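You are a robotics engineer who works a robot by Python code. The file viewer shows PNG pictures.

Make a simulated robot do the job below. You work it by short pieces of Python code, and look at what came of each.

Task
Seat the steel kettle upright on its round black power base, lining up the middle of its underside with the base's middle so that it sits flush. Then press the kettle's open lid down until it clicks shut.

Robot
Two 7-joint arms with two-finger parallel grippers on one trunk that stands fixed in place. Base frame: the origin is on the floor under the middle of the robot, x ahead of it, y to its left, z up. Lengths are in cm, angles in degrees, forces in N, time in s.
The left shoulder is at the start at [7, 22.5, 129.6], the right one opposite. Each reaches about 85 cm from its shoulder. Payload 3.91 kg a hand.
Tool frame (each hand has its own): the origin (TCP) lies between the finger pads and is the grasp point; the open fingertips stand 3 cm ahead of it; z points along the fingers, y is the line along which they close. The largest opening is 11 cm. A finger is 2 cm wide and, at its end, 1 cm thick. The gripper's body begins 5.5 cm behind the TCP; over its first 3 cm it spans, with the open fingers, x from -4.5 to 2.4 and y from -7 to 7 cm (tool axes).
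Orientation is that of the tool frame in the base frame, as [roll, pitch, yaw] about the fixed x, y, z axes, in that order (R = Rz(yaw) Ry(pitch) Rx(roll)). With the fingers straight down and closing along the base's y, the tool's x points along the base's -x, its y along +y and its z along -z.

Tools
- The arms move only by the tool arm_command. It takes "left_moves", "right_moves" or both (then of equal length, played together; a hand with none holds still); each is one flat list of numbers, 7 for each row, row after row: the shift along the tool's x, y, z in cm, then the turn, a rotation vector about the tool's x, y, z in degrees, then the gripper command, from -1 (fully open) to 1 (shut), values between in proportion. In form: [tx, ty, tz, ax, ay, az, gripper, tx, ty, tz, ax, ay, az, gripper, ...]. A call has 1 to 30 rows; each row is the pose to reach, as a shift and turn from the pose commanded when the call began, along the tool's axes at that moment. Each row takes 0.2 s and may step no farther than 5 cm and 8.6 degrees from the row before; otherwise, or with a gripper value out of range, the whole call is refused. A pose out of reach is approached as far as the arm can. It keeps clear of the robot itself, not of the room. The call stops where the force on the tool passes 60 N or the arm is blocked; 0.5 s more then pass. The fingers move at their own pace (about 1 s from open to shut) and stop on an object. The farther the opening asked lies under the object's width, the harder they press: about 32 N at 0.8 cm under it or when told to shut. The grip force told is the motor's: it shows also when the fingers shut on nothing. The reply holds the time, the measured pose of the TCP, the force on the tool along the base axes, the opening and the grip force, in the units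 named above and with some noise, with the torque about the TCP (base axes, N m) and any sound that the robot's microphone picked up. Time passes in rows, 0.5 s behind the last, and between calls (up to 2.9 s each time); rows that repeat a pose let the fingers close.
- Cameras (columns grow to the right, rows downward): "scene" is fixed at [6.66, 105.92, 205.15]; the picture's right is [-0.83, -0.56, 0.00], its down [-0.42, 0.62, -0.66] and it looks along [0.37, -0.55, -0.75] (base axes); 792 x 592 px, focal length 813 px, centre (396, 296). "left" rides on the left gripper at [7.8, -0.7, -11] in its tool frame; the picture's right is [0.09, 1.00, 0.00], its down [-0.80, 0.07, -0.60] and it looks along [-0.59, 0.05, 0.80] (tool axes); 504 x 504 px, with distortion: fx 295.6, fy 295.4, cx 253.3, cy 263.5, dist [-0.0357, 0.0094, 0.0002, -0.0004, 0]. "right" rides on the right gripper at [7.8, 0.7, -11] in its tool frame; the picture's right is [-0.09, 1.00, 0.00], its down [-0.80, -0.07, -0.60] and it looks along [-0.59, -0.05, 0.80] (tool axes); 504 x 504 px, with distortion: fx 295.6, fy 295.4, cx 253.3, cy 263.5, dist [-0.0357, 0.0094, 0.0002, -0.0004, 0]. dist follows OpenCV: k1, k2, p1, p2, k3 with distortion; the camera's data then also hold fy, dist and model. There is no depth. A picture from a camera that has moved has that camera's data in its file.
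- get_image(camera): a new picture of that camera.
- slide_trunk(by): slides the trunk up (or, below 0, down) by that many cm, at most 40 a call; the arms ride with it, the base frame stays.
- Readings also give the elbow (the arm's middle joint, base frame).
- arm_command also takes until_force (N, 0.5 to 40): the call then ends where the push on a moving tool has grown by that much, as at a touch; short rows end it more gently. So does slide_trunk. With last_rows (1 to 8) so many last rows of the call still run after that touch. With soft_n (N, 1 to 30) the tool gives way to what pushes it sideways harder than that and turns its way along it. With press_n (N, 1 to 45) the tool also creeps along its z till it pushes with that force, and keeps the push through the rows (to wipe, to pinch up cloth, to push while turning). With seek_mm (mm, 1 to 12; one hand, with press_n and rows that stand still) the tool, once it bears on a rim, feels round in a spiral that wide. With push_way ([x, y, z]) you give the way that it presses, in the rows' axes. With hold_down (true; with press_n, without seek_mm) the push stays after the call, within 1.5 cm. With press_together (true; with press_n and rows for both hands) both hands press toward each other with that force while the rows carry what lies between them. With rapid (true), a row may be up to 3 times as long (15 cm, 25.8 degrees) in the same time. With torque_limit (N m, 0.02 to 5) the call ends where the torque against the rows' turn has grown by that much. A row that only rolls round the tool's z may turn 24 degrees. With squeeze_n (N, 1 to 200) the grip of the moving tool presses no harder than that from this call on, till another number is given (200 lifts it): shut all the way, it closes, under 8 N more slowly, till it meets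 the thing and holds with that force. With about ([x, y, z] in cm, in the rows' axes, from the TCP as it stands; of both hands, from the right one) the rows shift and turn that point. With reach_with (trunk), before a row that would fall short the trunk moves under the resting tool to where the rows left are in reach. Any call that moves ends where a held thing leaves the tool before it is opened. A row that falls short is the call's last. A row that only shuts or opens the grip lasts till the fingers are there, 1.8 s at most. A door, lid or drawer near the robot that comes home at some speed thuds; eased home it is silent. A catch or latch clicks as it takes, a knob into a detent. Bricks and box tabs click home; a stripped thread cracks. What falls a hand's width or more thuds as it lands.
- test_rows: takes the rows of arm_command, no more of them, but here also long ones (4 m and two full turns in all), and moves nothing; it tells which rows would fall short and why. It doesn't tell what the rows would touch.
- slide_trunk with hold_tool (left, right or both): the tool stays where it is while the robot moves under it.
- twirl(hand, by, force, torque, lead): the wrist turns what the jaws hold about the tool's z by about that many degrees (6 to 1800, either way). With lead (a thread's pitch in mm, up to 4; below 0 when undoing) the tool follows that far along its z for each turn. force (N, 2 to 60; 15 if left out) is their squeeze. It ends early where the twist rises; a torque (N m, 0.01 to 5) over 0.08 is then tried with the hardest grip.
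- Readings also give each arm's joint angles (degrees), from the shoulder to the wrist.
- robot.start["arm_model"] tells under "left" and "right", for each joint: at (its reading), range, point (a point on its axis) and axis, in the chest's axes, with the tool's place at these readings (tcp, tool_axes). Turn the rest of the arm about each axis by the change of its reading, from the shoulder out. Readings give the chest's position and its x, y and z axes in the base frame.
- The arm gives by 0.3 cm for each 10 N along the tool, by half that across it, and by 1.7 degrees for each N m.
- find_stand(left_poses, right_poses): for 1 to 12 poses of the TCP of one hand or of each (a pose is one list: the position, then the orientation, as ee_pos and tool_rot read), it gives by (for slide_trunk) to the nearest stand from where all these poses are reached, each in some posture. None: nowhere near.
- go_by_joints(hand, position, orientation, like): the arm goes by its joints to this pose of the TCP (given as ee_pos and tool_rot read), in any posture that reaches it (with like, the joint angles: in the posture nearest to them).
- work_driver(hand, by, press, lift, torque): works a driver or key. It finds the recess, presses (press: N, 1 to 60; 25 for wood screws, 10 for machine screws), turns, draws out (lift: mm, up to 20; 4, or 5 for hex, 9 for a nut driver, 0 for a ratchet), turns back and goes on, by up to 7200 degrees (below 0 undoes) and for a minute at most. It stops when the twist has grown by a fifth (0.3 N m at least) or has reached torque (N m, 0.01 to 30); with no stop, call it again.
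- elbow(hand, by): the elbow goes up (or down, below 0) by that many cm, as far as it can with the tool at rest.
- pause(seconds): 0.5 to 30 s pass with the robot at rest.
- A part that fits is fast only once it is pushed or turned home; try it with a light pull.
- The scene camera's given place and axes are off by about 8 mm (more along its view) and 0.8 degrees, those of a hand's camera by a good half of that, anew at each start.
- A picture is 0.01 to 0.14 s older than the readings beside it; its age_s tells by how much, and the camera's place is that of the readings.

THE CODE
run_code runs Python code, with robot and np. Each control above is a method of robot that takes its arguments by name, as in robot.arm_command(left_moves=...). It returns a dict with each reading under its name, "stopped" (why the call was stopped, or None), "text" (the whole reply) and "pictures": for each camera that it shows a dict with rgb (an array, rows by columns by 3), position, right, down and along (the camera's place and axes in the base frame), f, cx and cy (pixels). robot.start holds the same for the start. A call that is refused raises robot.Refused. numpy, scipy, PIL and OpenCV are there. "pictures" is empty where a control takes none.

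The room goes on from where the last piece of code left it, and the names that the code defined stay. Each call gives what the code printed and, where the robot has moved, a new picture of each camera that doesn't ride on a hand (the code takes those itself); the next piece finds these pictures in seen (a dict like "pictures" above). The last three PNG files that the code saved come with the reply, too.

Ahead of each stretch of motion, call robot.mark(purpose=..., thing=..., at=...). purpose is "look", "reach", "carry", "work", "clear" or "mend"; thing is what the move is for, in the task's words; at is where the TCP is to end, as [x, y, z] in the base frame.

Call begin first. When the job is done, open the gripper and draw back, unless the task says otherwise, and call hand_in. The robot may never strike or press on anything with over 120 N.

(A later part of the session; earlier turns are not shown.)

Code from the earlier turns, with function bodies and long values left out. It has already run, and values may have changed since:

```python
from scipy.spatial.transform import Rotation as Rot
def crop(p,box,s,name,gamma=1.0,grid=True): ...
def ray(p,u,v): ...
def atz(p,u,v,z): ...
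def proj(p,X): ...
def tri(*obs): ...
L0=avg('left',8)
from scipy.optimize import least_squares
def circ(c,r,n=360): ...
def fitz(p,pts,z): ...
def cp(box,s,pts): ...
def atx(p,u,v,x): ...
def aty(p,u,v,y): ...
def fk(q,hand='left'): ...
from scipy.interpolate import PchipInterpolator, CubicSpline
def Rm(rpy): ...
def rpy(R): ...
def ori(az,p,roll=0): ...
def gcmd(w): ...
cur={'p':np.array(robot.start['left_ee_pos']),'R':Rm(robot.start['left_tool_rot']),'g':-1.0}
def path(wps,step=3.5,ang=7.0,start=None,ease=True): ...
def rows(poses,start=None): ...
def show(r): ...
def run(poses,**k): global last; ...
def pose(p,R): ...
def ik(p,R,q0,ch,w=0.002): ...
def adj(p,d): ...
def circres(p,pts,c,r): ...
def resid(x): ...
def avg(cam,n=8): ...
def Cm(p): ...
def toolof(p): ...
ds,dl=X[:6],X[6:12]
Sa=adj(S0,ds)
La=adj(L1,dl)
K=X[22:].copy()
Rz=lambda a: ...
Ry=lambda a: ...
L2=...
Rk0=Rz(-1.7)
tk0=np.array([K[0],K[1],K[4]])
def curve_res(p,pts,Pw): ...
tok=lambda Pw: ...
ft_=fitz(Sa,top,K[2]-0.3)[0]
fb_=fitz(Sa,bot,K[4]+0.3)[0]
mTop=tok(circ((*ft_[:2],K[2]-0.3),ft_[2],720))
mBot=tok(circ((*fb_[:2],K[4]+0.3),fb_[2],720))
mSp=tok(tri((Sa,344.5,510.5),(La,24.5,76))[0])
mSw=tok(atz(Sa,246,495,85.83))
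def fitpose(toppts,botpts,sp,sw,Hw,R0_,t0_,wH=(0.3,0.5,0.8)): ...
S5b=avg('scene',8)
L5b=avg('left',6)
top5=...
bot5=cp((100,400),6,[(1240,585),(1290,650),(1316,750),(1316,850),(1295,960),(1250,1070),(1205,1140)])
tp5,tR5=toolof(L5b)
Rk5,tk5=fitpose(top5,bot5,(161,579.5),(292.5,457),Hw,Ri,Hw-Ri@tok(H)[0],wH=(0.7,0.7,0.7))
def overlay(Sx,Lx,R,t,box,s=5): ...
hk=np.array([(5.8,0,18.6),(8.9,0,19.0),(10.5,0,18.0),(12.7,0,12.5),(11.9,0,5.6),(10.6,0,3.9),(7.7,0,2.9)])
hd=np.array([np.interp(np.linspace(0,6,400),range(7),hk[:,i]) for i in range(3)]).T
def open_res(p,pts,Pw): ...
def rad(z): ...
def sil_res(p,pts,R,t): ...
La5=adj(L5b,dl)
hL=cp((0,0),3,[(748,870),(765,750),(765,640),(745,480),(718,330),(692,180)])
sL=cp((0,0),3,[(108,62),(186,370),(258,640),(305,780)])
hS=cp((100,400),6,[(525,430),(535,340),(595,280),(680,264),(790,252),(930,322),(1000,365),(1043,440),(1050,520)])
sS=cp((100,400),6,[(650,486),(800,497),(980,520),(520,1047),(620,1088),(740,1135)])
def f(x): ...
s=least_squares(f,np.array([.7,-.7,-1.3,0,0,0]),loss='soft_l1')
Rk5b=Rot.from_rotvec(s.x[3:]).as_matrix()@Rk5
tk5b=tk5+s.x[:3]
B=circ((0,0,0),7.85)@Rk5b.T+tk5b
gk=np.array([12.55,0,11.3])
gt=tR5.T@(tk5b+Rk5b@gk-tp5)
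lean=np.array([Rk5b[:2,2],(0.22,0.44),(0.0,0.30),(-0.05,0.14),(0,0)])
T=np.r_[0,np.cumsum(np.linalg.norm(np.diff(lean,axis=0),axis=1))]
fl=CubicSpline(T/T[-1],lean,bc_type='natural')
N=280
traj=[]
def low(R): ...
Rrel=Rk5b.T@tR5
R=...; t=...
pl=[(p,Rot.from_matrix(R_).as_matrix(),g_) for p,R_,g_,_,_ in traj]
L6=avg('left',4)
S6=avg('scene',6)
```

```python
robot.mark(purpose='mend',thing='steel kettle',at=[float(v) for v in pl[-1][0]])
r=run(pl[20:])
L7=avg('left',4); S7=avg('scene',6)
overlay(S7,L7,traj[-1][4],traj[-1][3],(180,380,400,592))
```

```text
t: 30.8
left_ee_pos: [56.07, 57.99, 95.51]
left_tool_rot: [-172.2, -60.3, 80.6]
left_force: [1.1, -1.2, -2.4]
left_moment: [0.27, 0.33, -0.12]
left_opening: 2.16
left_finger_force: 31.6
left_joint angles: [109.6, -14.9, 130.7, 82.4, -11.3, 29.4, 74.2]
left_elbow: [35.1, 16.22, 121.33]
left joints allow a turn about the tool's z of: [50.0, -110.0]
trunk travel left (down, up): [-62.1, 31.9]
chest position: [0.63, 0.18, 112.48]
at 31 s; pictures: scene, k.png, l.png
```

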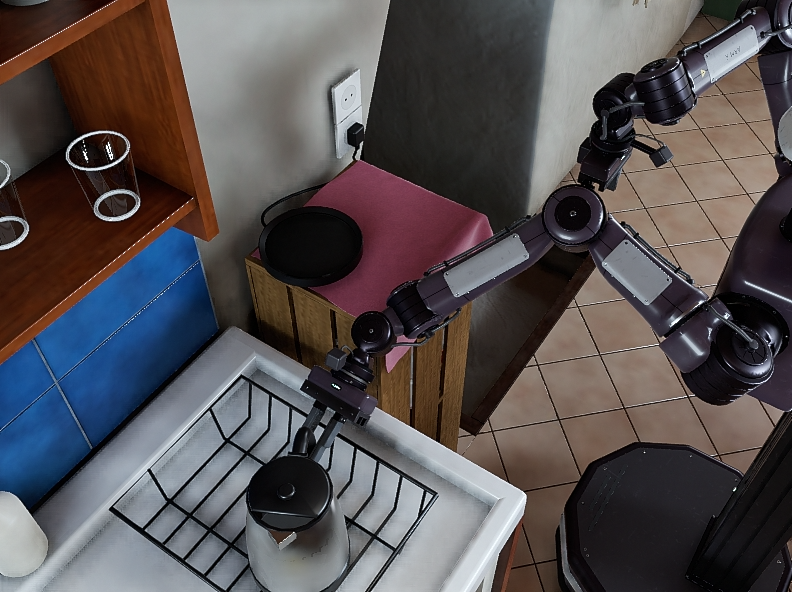

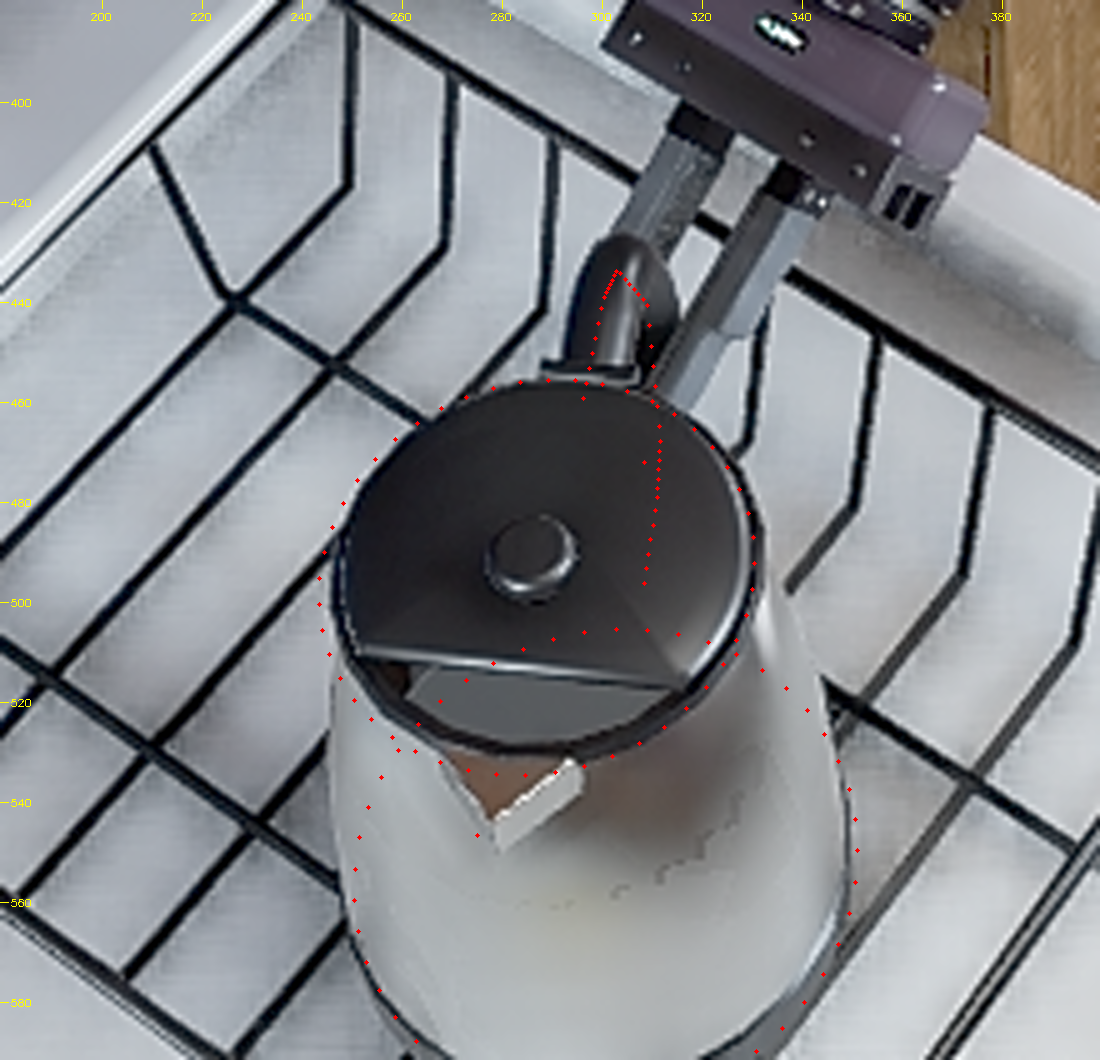

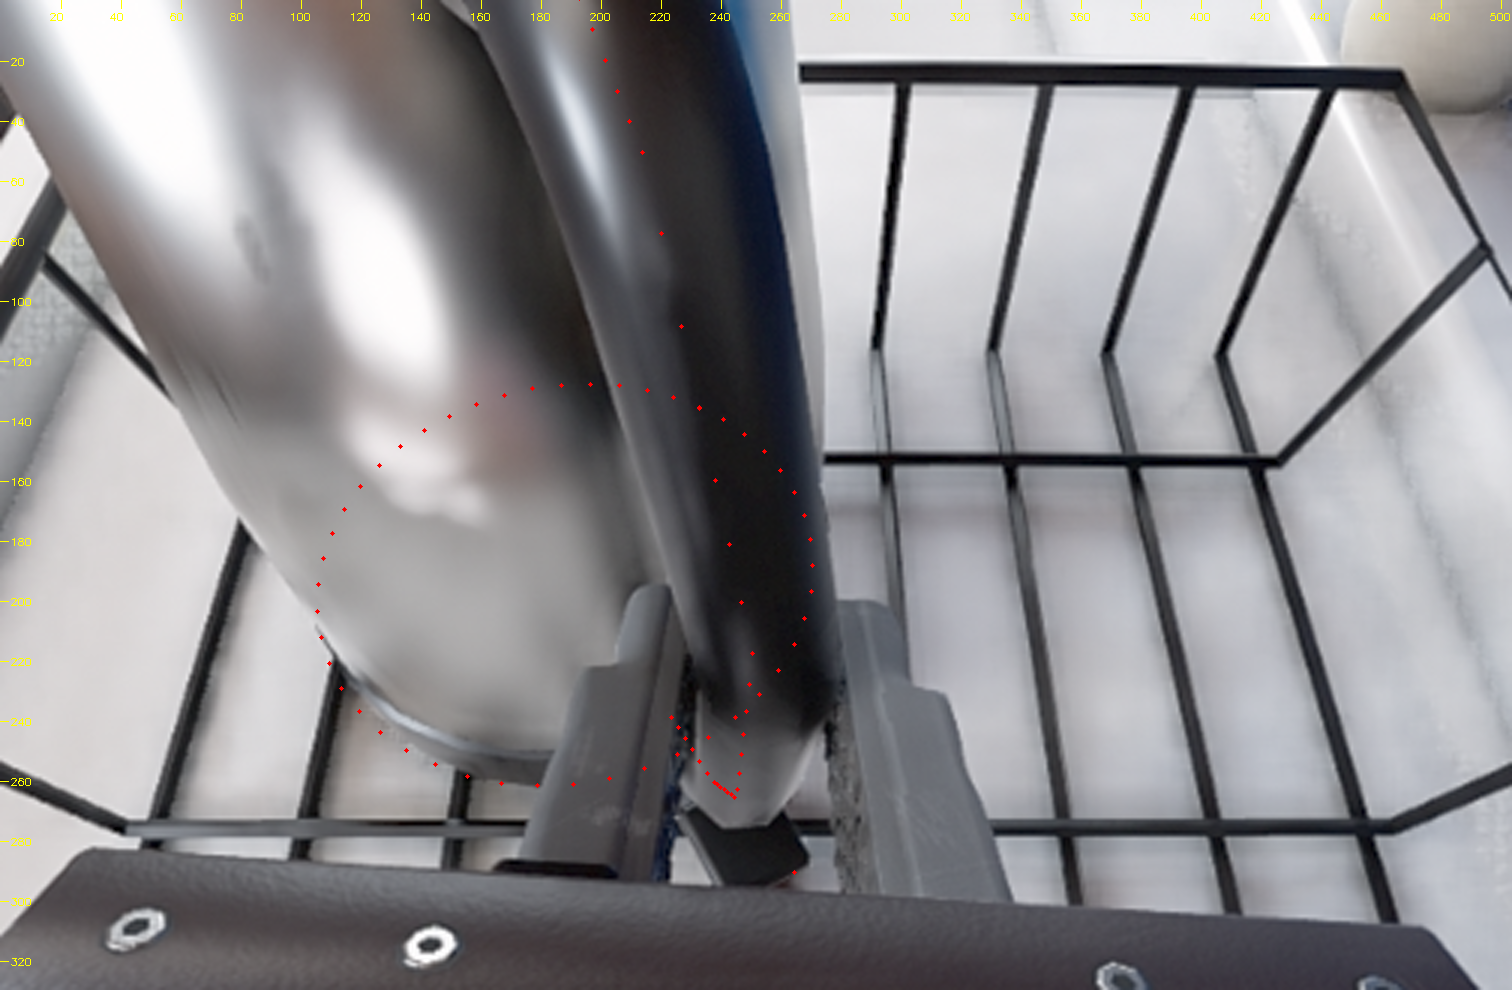

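```python
top7=cp((180,380),5,[(333,590),(345,655),(400,720),(470,752),(540,762),(620,748),(700,700),(750,630),(765,545),(745,470),(690,415)])
bot7=cp((180,380),5,[(347,925),(375,1000),(415,1052),(760,1052),(815,990),(845,920),(850,850)])
print(fitz(Sa,top7,K[2]-0.3),fitz(Sa,bot7,K[4]+0.3),'ref',ft_,fb_,K[:2])
sp7=atz(Sa,278.3,544,102.85); hg7=atz(Sa,297.5,453,103.2); print(sp7,hg7,np.degrees(np.arctan2(*(hg7-sp7)[[1,0]])))
for z in (105,106,106.5,107): print(z,atz(Sa,285.8,490.3,z))
print('open knob',tok(aty(Sa,253,427.7,67.35)),'stem foot',tok(aty(Sa,261,433.5,67.4)))
La2=adj(L2,dl); print('hinge end',tok(tri((La,207.3,92.5),(La2,70.5,67))[0]), tok(aty(La2,70.5,67,66.1)))
o,d=ray(Sa,154,526.5); q0=Rk5b.T@(o-tk5b); dq=Rk5b.T@d; s_=-(q0[:2]@dq[:2])/(dq[:2]@dq[:2]); print('knob from tipped view',q0+s_*dq)
o,d=ray(Sa,165.5,528); q0=Rk5b.T@(o-tk5b); dq=Rk5b.T@d; s_=-(q0[:2]@dq[:2])/(dq[:2]@dq[:2]); print('stem foot',q0+s_*dq)
kc=np.array([50.3,70.0,83.9]); Rk=Rz(-62)
Wk=lambda *q:kc+Rk@np.array(q,float)
ch=np.array([0.6,0.2,112.5])
for roll in (-80,100):
    q=np.array(last['left_joint angles'])
    w=[(Wk(17,0,20),ori(105,40),0),(Wk(2,0,24),ori(118,45),0),(Wk(11,0,27),ori(118,45),0),(Wk(8.3,-7,19),ori(28,0,roll),0),(Wk(8.3,0,19),ori(28,0,roll),0),((60,50,127),ori(20,0,roll),0),((77,20,122),ori(-15,0,roll),0)]
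    pp=path(w,ease=False,step=6,ang=15)
    for p,R,g_ in pp:
        q,e=ik(p,R,q,ch); print(p,q.round(),round(e,2),fk(q)[2][3]+ch)
    print(robot.test_rows(left_moves=rows([(np.array(a),b,c) for a,b,c in w]))['text'])
```

```text
(array([50.28, 69.91,  5.98]), np.float64(0.11701367725980649)) (array([50.12, 70.59,  7.86]), np.float64(0.08094087705936825)) ref [50.04 67.7   6.05] [49.91 67.44  7.85] [49.92 67.61]
[ 46.7   76.69 102.85] [ 53.09  64.58 103.2 ] -62.17085472873194
105 [ 49.97  70.76 105.  ]
106 [ 49.54  71.12 106.  ]
106.5 [ 49.33  71.29 106.5 ]
107 [ 49.12  71.47 107.  ]
open knob [[ 8.14 -0.02 25.29]] stem foot [[ 6.66 -0.01 25.18]]
hinge end [[ 6.11 -1.13 19.41]] [[ 6.28 -1.32 19.52]]
knob from tipped view [-1.18  0.14 22.11]
stem foot [-1.07  0.13 20.37]
[ 57.99  55.32 101.84] [115. -12. 132.  71. -10.  50.  76.] 0.0 [ 34.61  17.77 124.15]
[ 57.71  56.06 104.89] [117.  -7. 132.  63. -10.  62.  77.] 0.0 [ 34.48  20.53 125.2 ]
[ 54.18  62.71 106.34] [118.   2. 129.  60.  -9.  63.  75.] 0.0 [ 34.17  25.   125.74]
[ 51.32  68.08 107.63] [118.  11. 126.  52.  -8.  67.  74.] 0.0 [ 33.56  29.52 125.34]
[ 53.47  64.11 109.81] [119.   7. 127.  51.  -9.  73.  75.] 0.0 [ 33.74  27.55 125.88]
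[ 55.44  60.21 110.87] [122.   2. 129.  55. -10.  72.  77.] 0.0 [ 33.4   24.88 127.25]
[ 54.76  59.93 110.14] [133.  -3. 135.  74.  -9.  50.  81.] 0.0 [ 30.25  22.53 131.96]
[ 53.41  59.72 108.69] [141.  -4. 137.  91.  -6.  27.  85.] 0.0 [ 27.13  21.61 135.13]
[ 51.73  59.56 106.89] [147.  -3. 138. 104.  -2.   3.  87.] 0.0 [ 24.9   22.14 136.92]
[ 50.05  59.46 105.08] [149.   1. 136. 114.   4. -22.  85.] 0.0 [ 23.91  24.51 137.53]
[ 48.71  59.41 103.64] [146.   8. 132. 118.  19. -44.  78.] 0.0 [ 24.71  28.1  136.4 ]
[ 48.04  59.39 102.93] [127.   7. 121. 116.  47. -67.  76.] 0.0 [ 31.3   27.91 129.8 ]
[ 52.18  61.81 102.9 ] [129.  14. 127. 105.  39. -65.  78.] 0.0 [ 30.43  31.25 129.6 ]
[ 55.39  62.34 103.98] [130.  16. 130. 100.  33. -60.  80.] 0.0 [ 29.74  32.01 130.12]
[ 56.73  60.52 109.38] [137.  10. 128. 102.  33. -54.  81.] 0.0 [ 28.11  29.29 133.14]
[ 57.65  57.58 116.85] [145.   2. 127. 105.  33. -45.  84.] 0.0 [ 25.14  25.17 136.6 ]
[ 58.54  54.02 123.64] [152.  -5. 127. 105.  31. -36.  88.] 0.0 [ 22.2   21.18 138.64]
[ 59.82  50.37 126.96] [155. -11. 129. 105.  29. -32.  92.] 0.0 [ 20.72  18.39 139.15]
[ 61.71  46.64 126.98] [155. -12. 131. 104.  32. -32.  91.] 0.0 [ 20.78  17.68 139.  ]
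[ 64.05  42.32 126.83] [155. -13. 134. 102.  34. -33.  91.] 0.0 [ 21.16  16.96 138.66]
[ 66.8   37.44 126.41] [153. -15. 138. 100.  35. -33.  92.] 0.0 [ 21.89  16.16 138.08]
[ 69.9   32.07 125.56] [150. -16. 142.  95.  34. -34.  93.] 0.0 [ 23.06  15.39 137.16]
[ 73.32  26.24 124.14] [146. -17. 147.  89.  33. -34.  95.] 0.0 [ 24.76  14.76 135.77]
[ 77.  20. 122.] [139. -20. 147.  81.  31. -36. 100.] 0.0 [ 27.33  13.07 132.9 ]
left hand would fall short: row 7 (row 7: the arm would meet the robot's body; short by 12.4 cm and 13.0 degrees; another posture of the arm reaches the last pose; with reach_with the robot looks for a place from which the rows are in reach)
[ 57.99  55.32 101.86] [115. -12. 132.  71. -10.  51.  76.] 0.0 [ 34.61  17.78 124.15]
[ 57.7   56.09 104.9 ] [117.  -6. 132.  63. -10.  62.  77.] 0.0 [ 34.48  20.55 125.21]
[ 54.14  62.77 106.35] [118.   2. 129.  60.  -9.  63.  75.] 0.0 [ 34.17  25.04 125.74]
[ 51.31  68.1  107.65] [118.  11. 126.  52.  -8.  67.  74.] 0.0 [ 33.55  29.55 125.33]
[ 53.53  63.98 109.84] [119.   7. 127.  51.  -9.  73.  75.] 0.0 [ 33.75  27.47 125.89]
[ 55.45  60.23 110.89] [118.   1. 126.  52.  -9.  75.  75.] 0.0 [ 34.19  24.75 125.76]
[ 55.17  60.04 110.59] [115.  -6. 120.  61.  -8.  66.  68.] 0.0 [ 34.84  20.79 124.44]
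[ 54.59  59.87 109.96] [111. -14. 116.  71.  -8.  54.  61.] 0.0 [ 35.09  16.89 122.49]
[ 53.77  59.74 109.08] [107. -21. 112.  81.  -9.  42.  55.] 0.0 [ 34.95  13.46 120.08]
[ 52.79  59.63 108.03] [109. -23. 121.  90. -24.  26.  41.] 0.0 [ 34.38  12.32 120.68]
[ 51.74  59.55 106.9 ] [110. -23. 128.  98. -33.   9.  33.] 0.0 [ 34.17  12.19 121.21]
[ 50.69  59.48 105.77] [108. -23. 130. 105. -37.  -7.  29.] 0.0 [ 34.41  12.15 120.35]
[ 49.71  59.44 104.72] [103. -23. 128. 110. -40. -22.  27.] 0.0 [ 35.    12.21 118.01]
[ 48.89  59.41 103.84] [ 97. -21. 124. 114. -44. -37.  26.] 0.0 [ 35.72  13.14 115.24]
[ 48.31  59.39 103.21] [ 92. -17. 121. 115. -50. -51.  27.] 0.0 [ 36.41  15.11 112.55]
[ 48.03  59.39 102.91] [ 89. -12. 118. 114. -57. -66.  27.] 0.0 [ 36.97  18.12 110.98]
[ 51.97  61.7  102.9 ] [ 81. -11. 107. 106. -43. -63.  20.] 0.0 [ 36.64  18.68 107.39]
[ 55.34  62.36 103.89] [ 78. -11. 100. 100. -34. -59.  17.] 0.0 [ 36.41  18.83 106.17]
[ 56.7   60.58 109.21] [ 77. -14.  88. 103. -22. -61.  17.] 0.0 [ 36.1   17.17 105.91]
[ 57.63  57.65 116.68] [ 72. -15.  69. 106.  -6. -64.  18.] 0.0 [ 35.54  16.57 104.22]
[ 58.52  54.09 123.53] [ 67. -11.  50. 106.  10. -67.  22.] 0.0 [ 35.28  18.44 102.42]
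[ 59.8   50.43 126.95] [ 66.  -8.  38. 105.  19. -68.  24.] 0.0 [ 35.15  19.5  101.72]
[ 61.68  46.69 126.98] [ 67. -12.  39. 105.  17. -69.  24.] 0.0 [ 35.04  17.29 102.29]
[ 64.02  42.37 126.84] [ 68. -17.  40. 104.  14. -69.  24.] 0.0 [ 34.72  14.76 103.04]
[ 66.77  37.48 126.41] [ 69. -23.  41. 101.  11. -68.  24.] 0.0 [ 34.12  12.17 103.81]
[ 69.88  32.1  125.56] [ 65. -23.  38.  97.  -3. -66.  39.] 0.0 [ 33.45  11.91 102.23]
[ 73.31  26.25 124.14] [ 63. -23.  35.  91. -12. -62.  49.] 0.0 [ 33.01  11.84 101.25]
[ 77.  20. 122.] [ 62. -23.  33.  82. -17. -55.  54.] 0.0 [ 32.85  11.77 100.95]
left hand would fall short: row 4, 7 (row 4: the arm would meet the robot's body; short by 7.3 cm and 104.0 degrees; another posture of the arm reaches the last pose; with reach_with the robot looks for a place from which the rows are in reach)
at 31 s; pictures: scene
```

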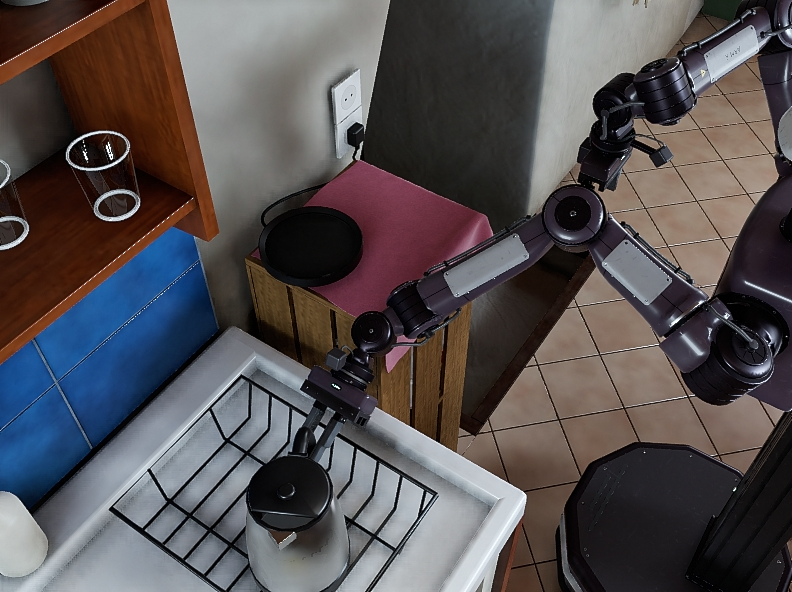

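```python
kn=np.array([49.7,70.9,105.3]); Rn=ori(118,45); pre=kn-7*Rn[:,2]
g5=gcmd(5.0)
st=dict(cur); st['g']=g5
pl=[(cur['p'],cur['R'],g5)]+path([(cur['p']-4*cur['R'][:,2]+[0,0,1],ori(91,31),g5),((56.3,55.8,106.5),ori(104,39),g5),(pre,Rn,g5)],step=2.5,ang=6,start=st)
t=robot.test_rows(left_moves=rows(pl))['text']; print(t,len(pl))
if 'every row' in t:
    robot.mark(purpose='mend',thing="kettle's lid",at=[float(v) for v in pre])
    r=run(pl)
    L8=avg('left',6); S8=avg('scene',6); print(toolof(L8)[0],cur['p'])
    crop(L8,(60,40,460,310),4,'l.png',0.55); crop(S8,(215,390,385,592),6,'k.png',0.6)
```

```text
every row is in reach 13
t: 35.0
left_ee_pos: [52.45, 66.55, 109.82]
left_tool_rot: [-179.9, -45.2, 117.9]
left_force: [0.2, -0.4, -0.2]
left_moment: [0.01, 0.02, 0.02]
left_opening: 4.99
left_finger_force: 0.1
left_joint angles: [119.5, 8.9, 125.2, 50.6, -7.8, 71.2, 73.7]
left_elbow: [33.27, 28.59, 126.12]
left joints allow a turn about the tool's z of: [310.0, -150.0]
trunk travel left (down, up): [-62.1, 31.9]
chest position: [0.49, 0.1, 112.51]
[ 52.36  66.71 109.84] [ 52.02  66.53 110.25]
at 35 s; pictures: scene, l.png, k.png
```

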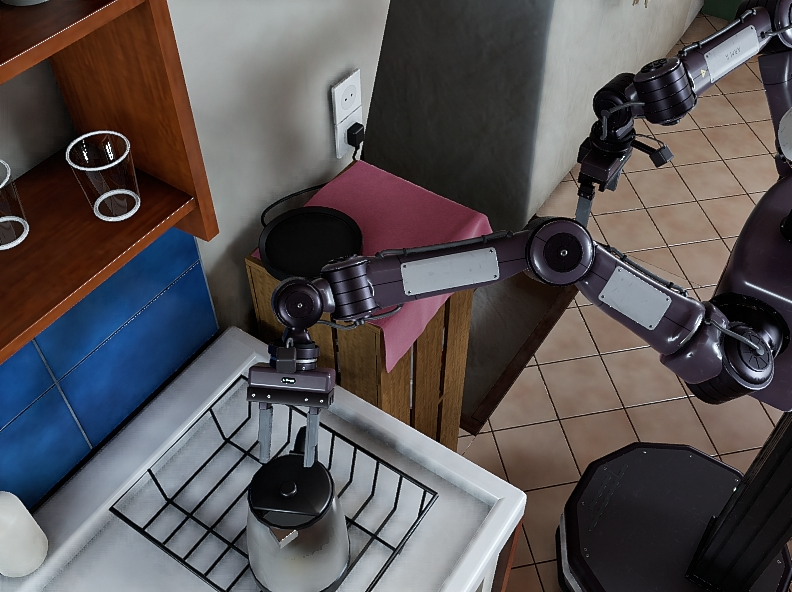

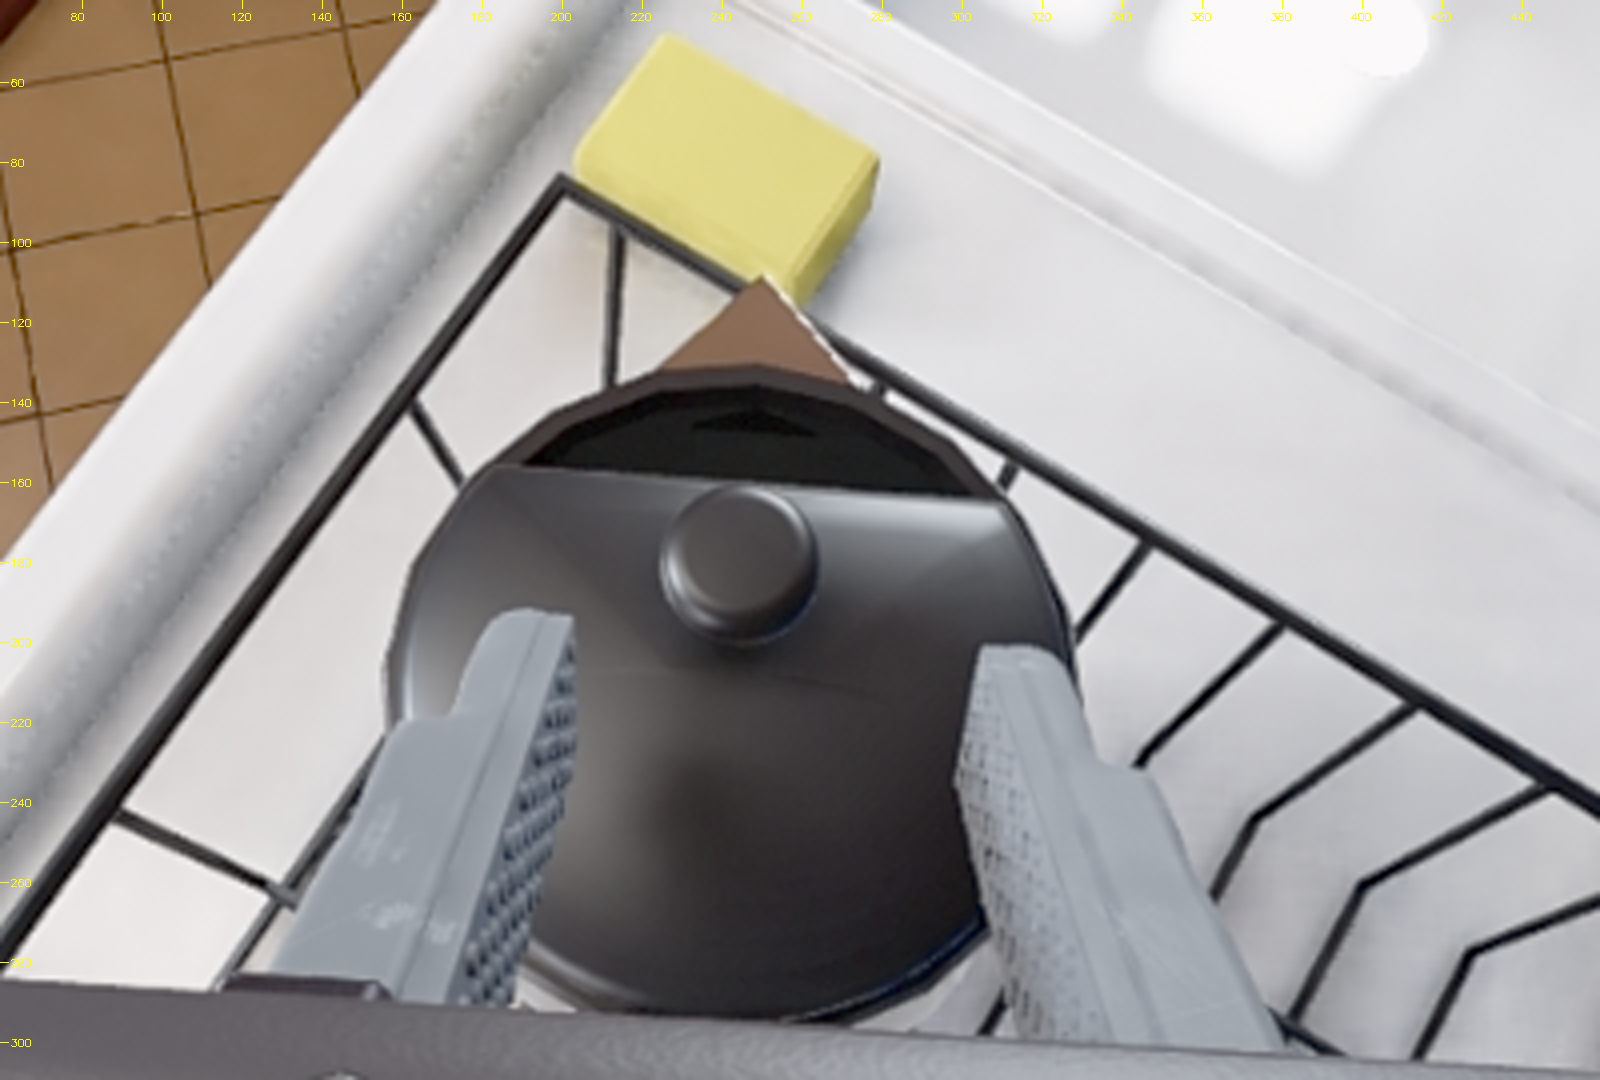

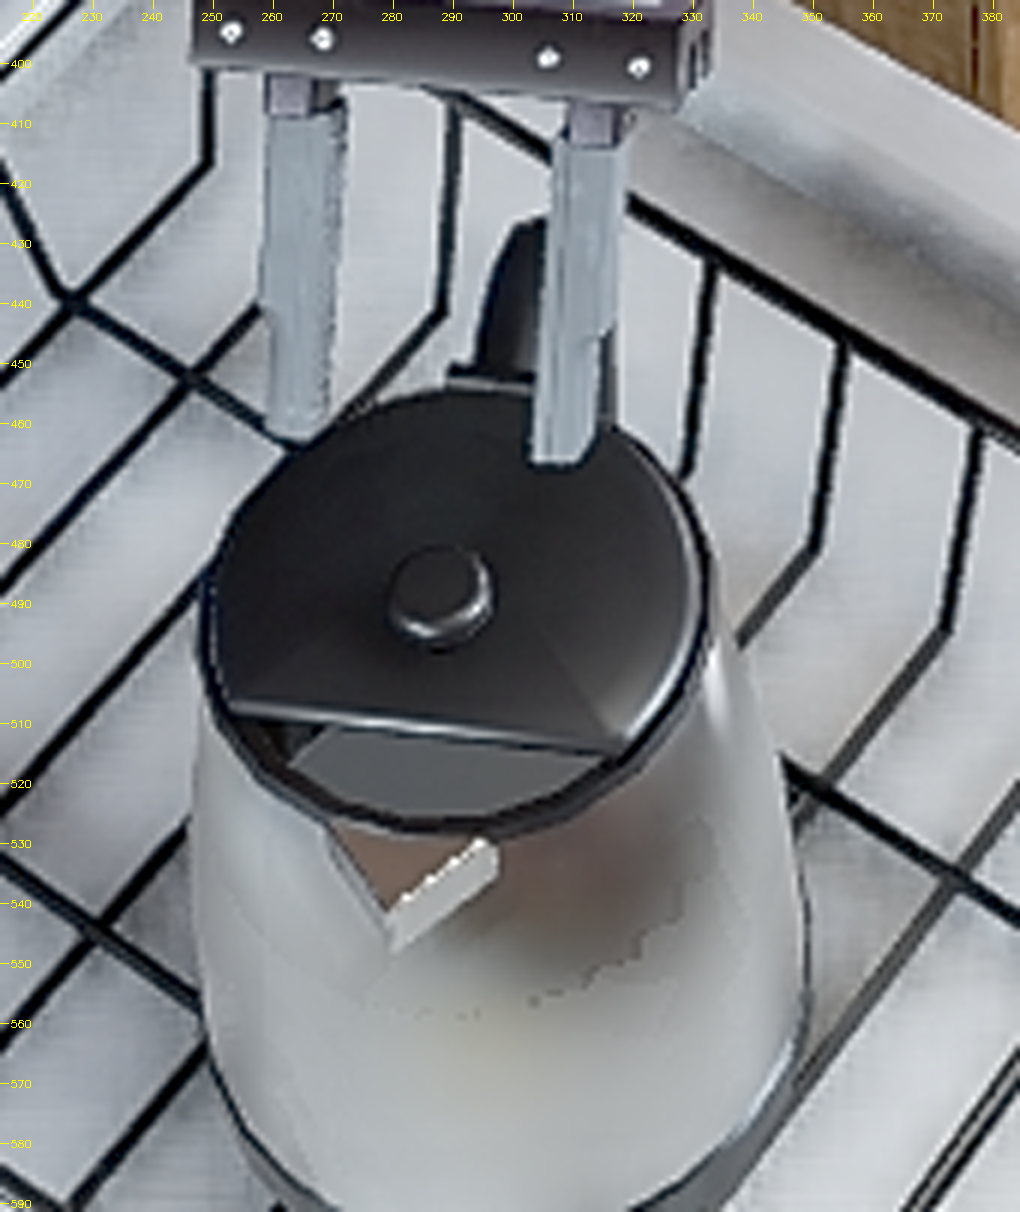

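```python
La8=adj(L8,dl); tp8,tR8=toolof(L8)
kn,e=tri((Sa,288,489),(La8,244.5,180.5)); print('knob',kn,e,'dia',39.5/295.6*((kn-La8['position'])@La8['along']))
sp,e=tri((Sa,279.3,542),(La8,250.7,108)); print('spout',sp,e)
c1=tri((Sa,318,514.5),(La8,182,156));c2=tri((Sa,253,507),(La8,309.5,163.5)); print(c1,c2,np.degrees(np.arctan2(*(c2[0]-c1[0])[[1,0]])))
for t in [(1,2.55,2.92),(1,-2.55,2.92)]: print(proj(Sa,tp8+tR8@t),proj(La8,tp8+tR8@t))
print('tips',tR8.T@(tri((Sa,268.5,463.3),(La8,304.5,201))[0]-tp8),tR8.T@(tri((Sa,302.5,466.5),(La8,202.5,193.3))[0]-tp8))
top8=cp((215,390),6,[(198,620),(212,705),(270,790),(350,825),(450,840),(560,815),(650,750),(700,660),(713,580),(690,490),(640,435)])
bot8=cp((215,390),6,[(207,1060),(240,1150),(290,1205),(705,1205),(765,1130),(800,1050),(810,970)])
print(fitz(Sa,top8,K[2]-0.5),fitz(Sa,bot8,K[4]+0.1))
print('hinge',atz(Sa,299,452,102.9))
```

```text
knob [ 49.62  70.7  105.64] [0.06, 0.06] dia 2.3726607937282242
spout [ 46.62  76.56 103.31] [0.04, 0.04]
(array([ 44.69,  70.68, 103.57]), [0.08, 0.08]) (array([ 52.43,  74.84, 104.03]), [0.07, 0.07]) 28.29354169864941
[[265.88 463.14]] [[304.06 200.51]]
[[302.98 466.65]] [[202.03 192.2 ]]
tips [0.96 2.38 2.9 ] [ 0.96 -2.5   2.91]
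(array([50.48, 69.48,  6.  ]), np.float64(0.10005477752285774)) (array([50.17, 70.61,  7.86]), np.float64(0.11659856156079229))
hinge [ 53.15  64.21 102.9 ]
at 35 s; pictures: none, as the robot has not moved
```

```python
cur.update(p=tp8.copy())
Gn=kn-2.2*Rn[:,2]+[0,0,0.1]
robot.mark(purpose='mend',thing="kettle's lid",at=[float(v) for v in Gn])
r=run(path([(Gn,Rn,gcmd(3.6))],step=1.5),until_force=5)
hg=np.array([53.2,64.15,102.7]); hax=np.array([np.cos(np.radians(28.3)),np.sin(np.radians(28.3)),0.03]); hax/=np.linalg.norm(hax)
def arc(a): return hg+Rot.from_rotvec(hax*np.radians(a)).apply(kn-hg)+(Gn-kn)
print([arc(a) for a in (0,15,45,80,90)])
if r['stopped'] is None:
    r=run([(Gn,Rn,1.0)],squeeze_n=18)
    if 1.8<r['left_opening']<2.7:
        robot.mark(purpose='mend',thing="kettle's lid",at=[float(v) for v in arc(15)])
        r=run([(arc(a),Rn,1.0) for a in (1,2,3.5,5,7,9,12,15)],until_force=10)
L9=avg('left',4); S9=avg('scene',4)
crop(L9,(0,0,504,330),3,'l.png',0.55); crop(S9,(215,390,385,592),5,'k.png',0.6)
```

```text
t: 37.1
left_ee_pos: [50.5, 69.13, 107.28]
left_tool_rot: [-179.6, -45.0, 117.7]
left_force: [0.3, 0.3, 0.0]
left_moment: [0.02, -0.05, 0.0]
left_opening: 3.77
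left_finger_force: 0.0
left_joint angles: [118.8, 11.3, 125.4, 53.1, -7.5, 66.5, 73.4]
left_elbow: [32.8, 29.94, 125.42]
left joints allow a turn about the tool's z of: [320.0, -140.0]
trunk travel left (down, up): [-62.1, 31.9]
chest position: [0.47, 0.11, 112.51]
[array([ 50.35,  69.33, 107.29]), array([ 50.78,  68.41, 109.12]), array([ 52.25,  65.51, 111.71]), array([ 54.51,  61.28, 112.22]), array([ 55.16,  60.1 , 111.82])]
t: 38.8
left_ee_pos: [50.58, 69.17, 107.3]
left_tool_rot: [-179.7, -45.0, 117.8]
left_force: [-0.9, -0.2, -0.6]
left_mean force: [-0.27, 0.54, 0.13]
left_moment: [0.01, -0.02, -0.03]
left_opening: 2.29
left_finger_force: 18.8
left_joint angles: [118.9, 11.4, 125.4, 53.1, -7.5, 66.4, 73.4]
left_elbow: [32.8, 29.94, 125.42]
left joints allow a turn about the tool's z of: [320.0, -140.0]
trunk travel left (down, up): [-62.1, 31.9]
chest position: [0.47, 0.1, 112.51]
t: 40.8
left_ee_pos: [50.88, 68.32, 109.15]
left_tool_rot: [-179.8, -45.2, 117.7]
left_force: [-0.7, 2.1, 1.2]
left_moment: [0.09, 0.05, 0.0]
left_opening: 2.29
left_finger_force: 18.9
left_joint angles: [120.1, 10.0, 124.6, 52.9, -7.5, 68.5, 72.8]
left_elbow: [32.87, 29.6, 126.25]
left joints allow a turn about the tool's z of: [310.0, -160.0]
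trunk travel left (down, up): [-62.1, 31.9]
chest position: [0.45, 0.11, 112.52]
at 41 s; pictures: scene, l.png, k.png
```

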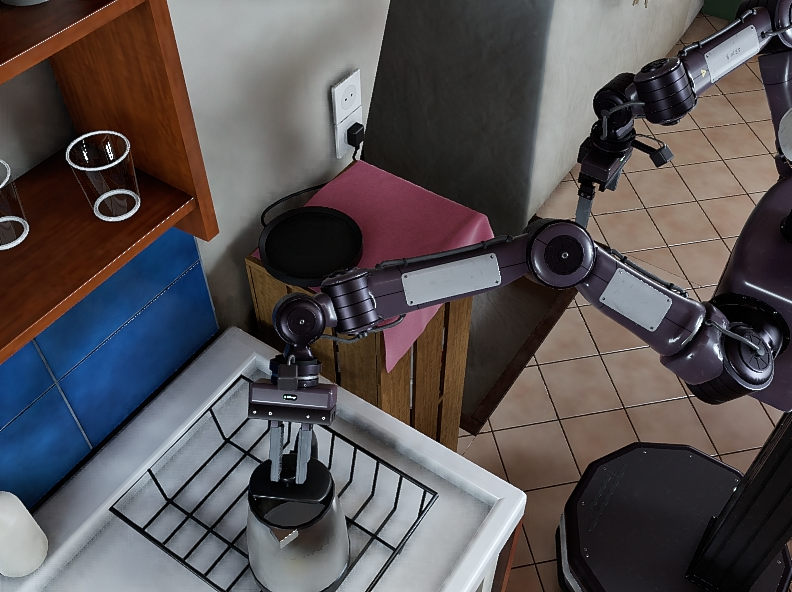

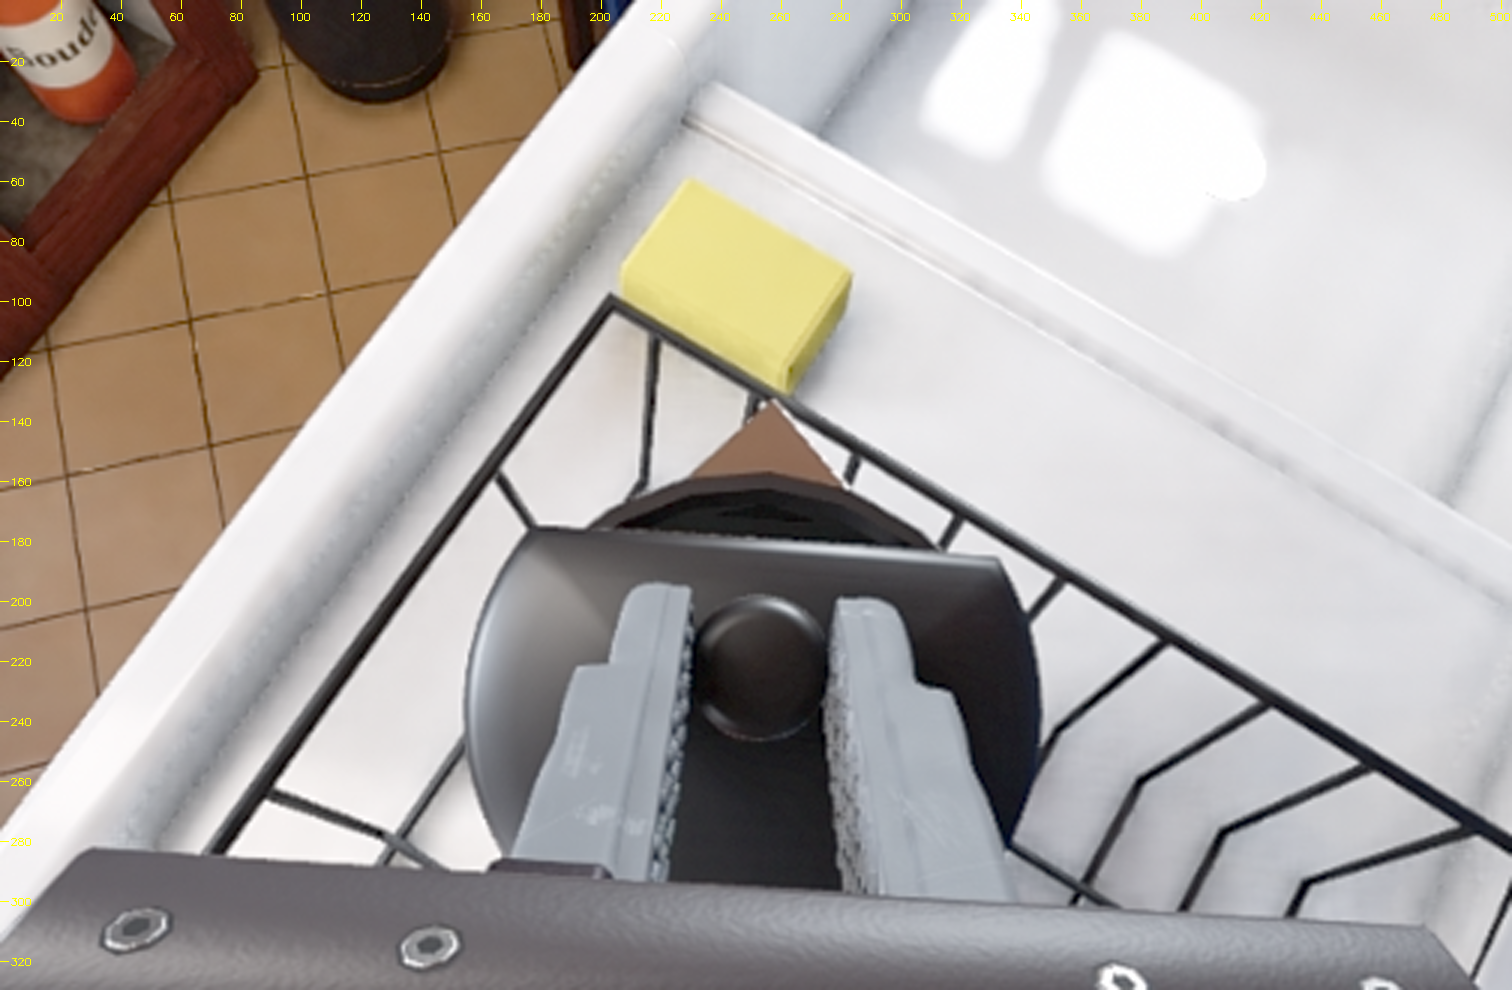

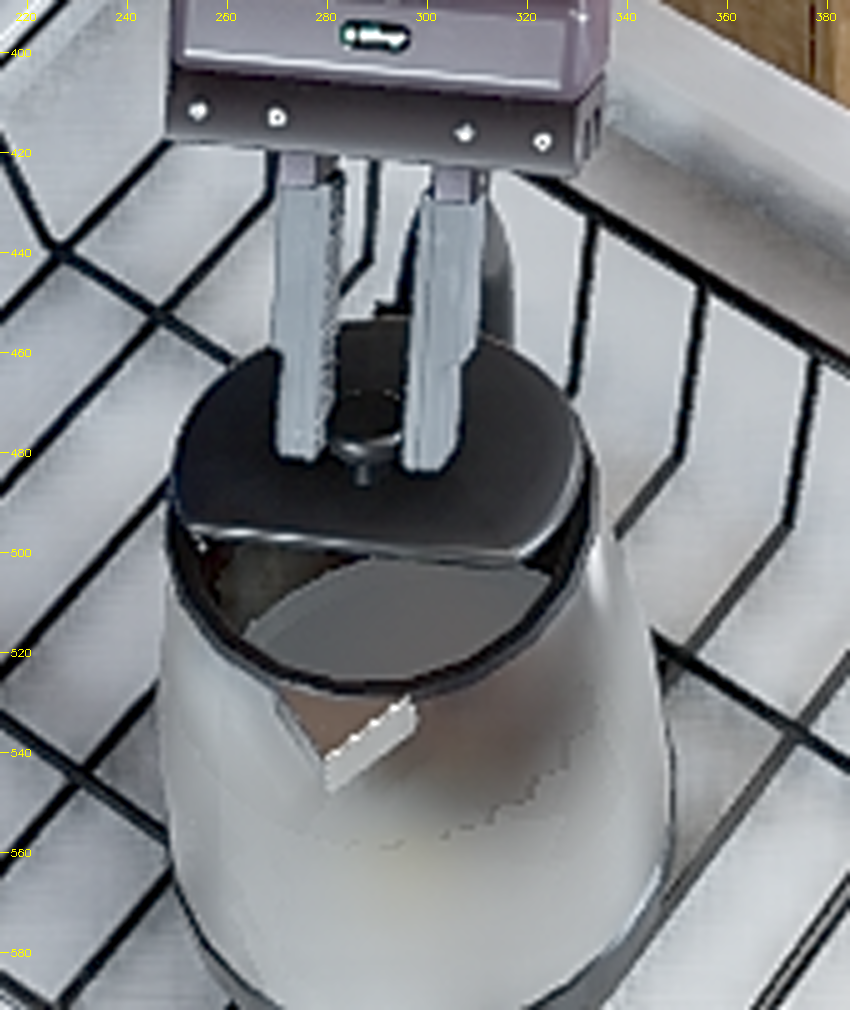

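```python
best=[]
for a in range(70,115,2):
    q=np.array([6.15,0,19.4])+Ry(a)@np.array([-7.4,0,2.5]); uv=proj(Sa,tk0+Rk0@q)[0]; best.append((np.linalg.norm(uv-(253,427.7)),a,uv))
best.sort(key=lambda x:x[0]); print(best[:3]); A=min(best[0][1],95)
robot.mark(purpose='mend',thing="kettle's lid",at=[float(v) for v in arc(A)])
r=run([(arc(a),Rn,1.0) for a in np.linspace(15,A,20)[1:]],until_force=6,squeeze_n=10)
L9=avg('left',4); S9=avg('scene',4)
crop(L9,(0,0,504,330),3,'l.png',0.55); crop(S9,(215,360,385,592),5,'k.png',0.6)
```

```text
[(np.float64(4.859976643651744), 80, array([255.55, 423.56])), (np.float64(5.064129309450398), 82, array([254.14, 422.76])), (np.float64(5.169528913929864), 78, array([256.98, 424.4 ]))]
t: 45.5
left_ee_pos: [54.58, 61.31, 112.27]
left_tool_rot: [-179.7, -44.7, 117.6]
left_force: [-1.5, 0.7, -2.6]
left_moment: [0.0, 0.01, -0.03]
left_opening: 2.32
left_finger_force: 10.8
left_joint angles: [121.6, 3.0, 126.4, 51.8, -8.9, 76.3, 74.6]
left_elbow: [33.12, 25.95, 127.18]
left joints allow a turn about the tool's z of: [280.0, -150.0]
trunk travel left (down, up): [-62.1, 31.9]
chest position: [0.48, 0.09, 112.51]
stopped in row 19 (left hand): the force on the tool changed by as much as was asked; the commanded pose now lies on the row's line, as far along as the tool got
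at 46 s; pictures: scene, l.png, k.png
```

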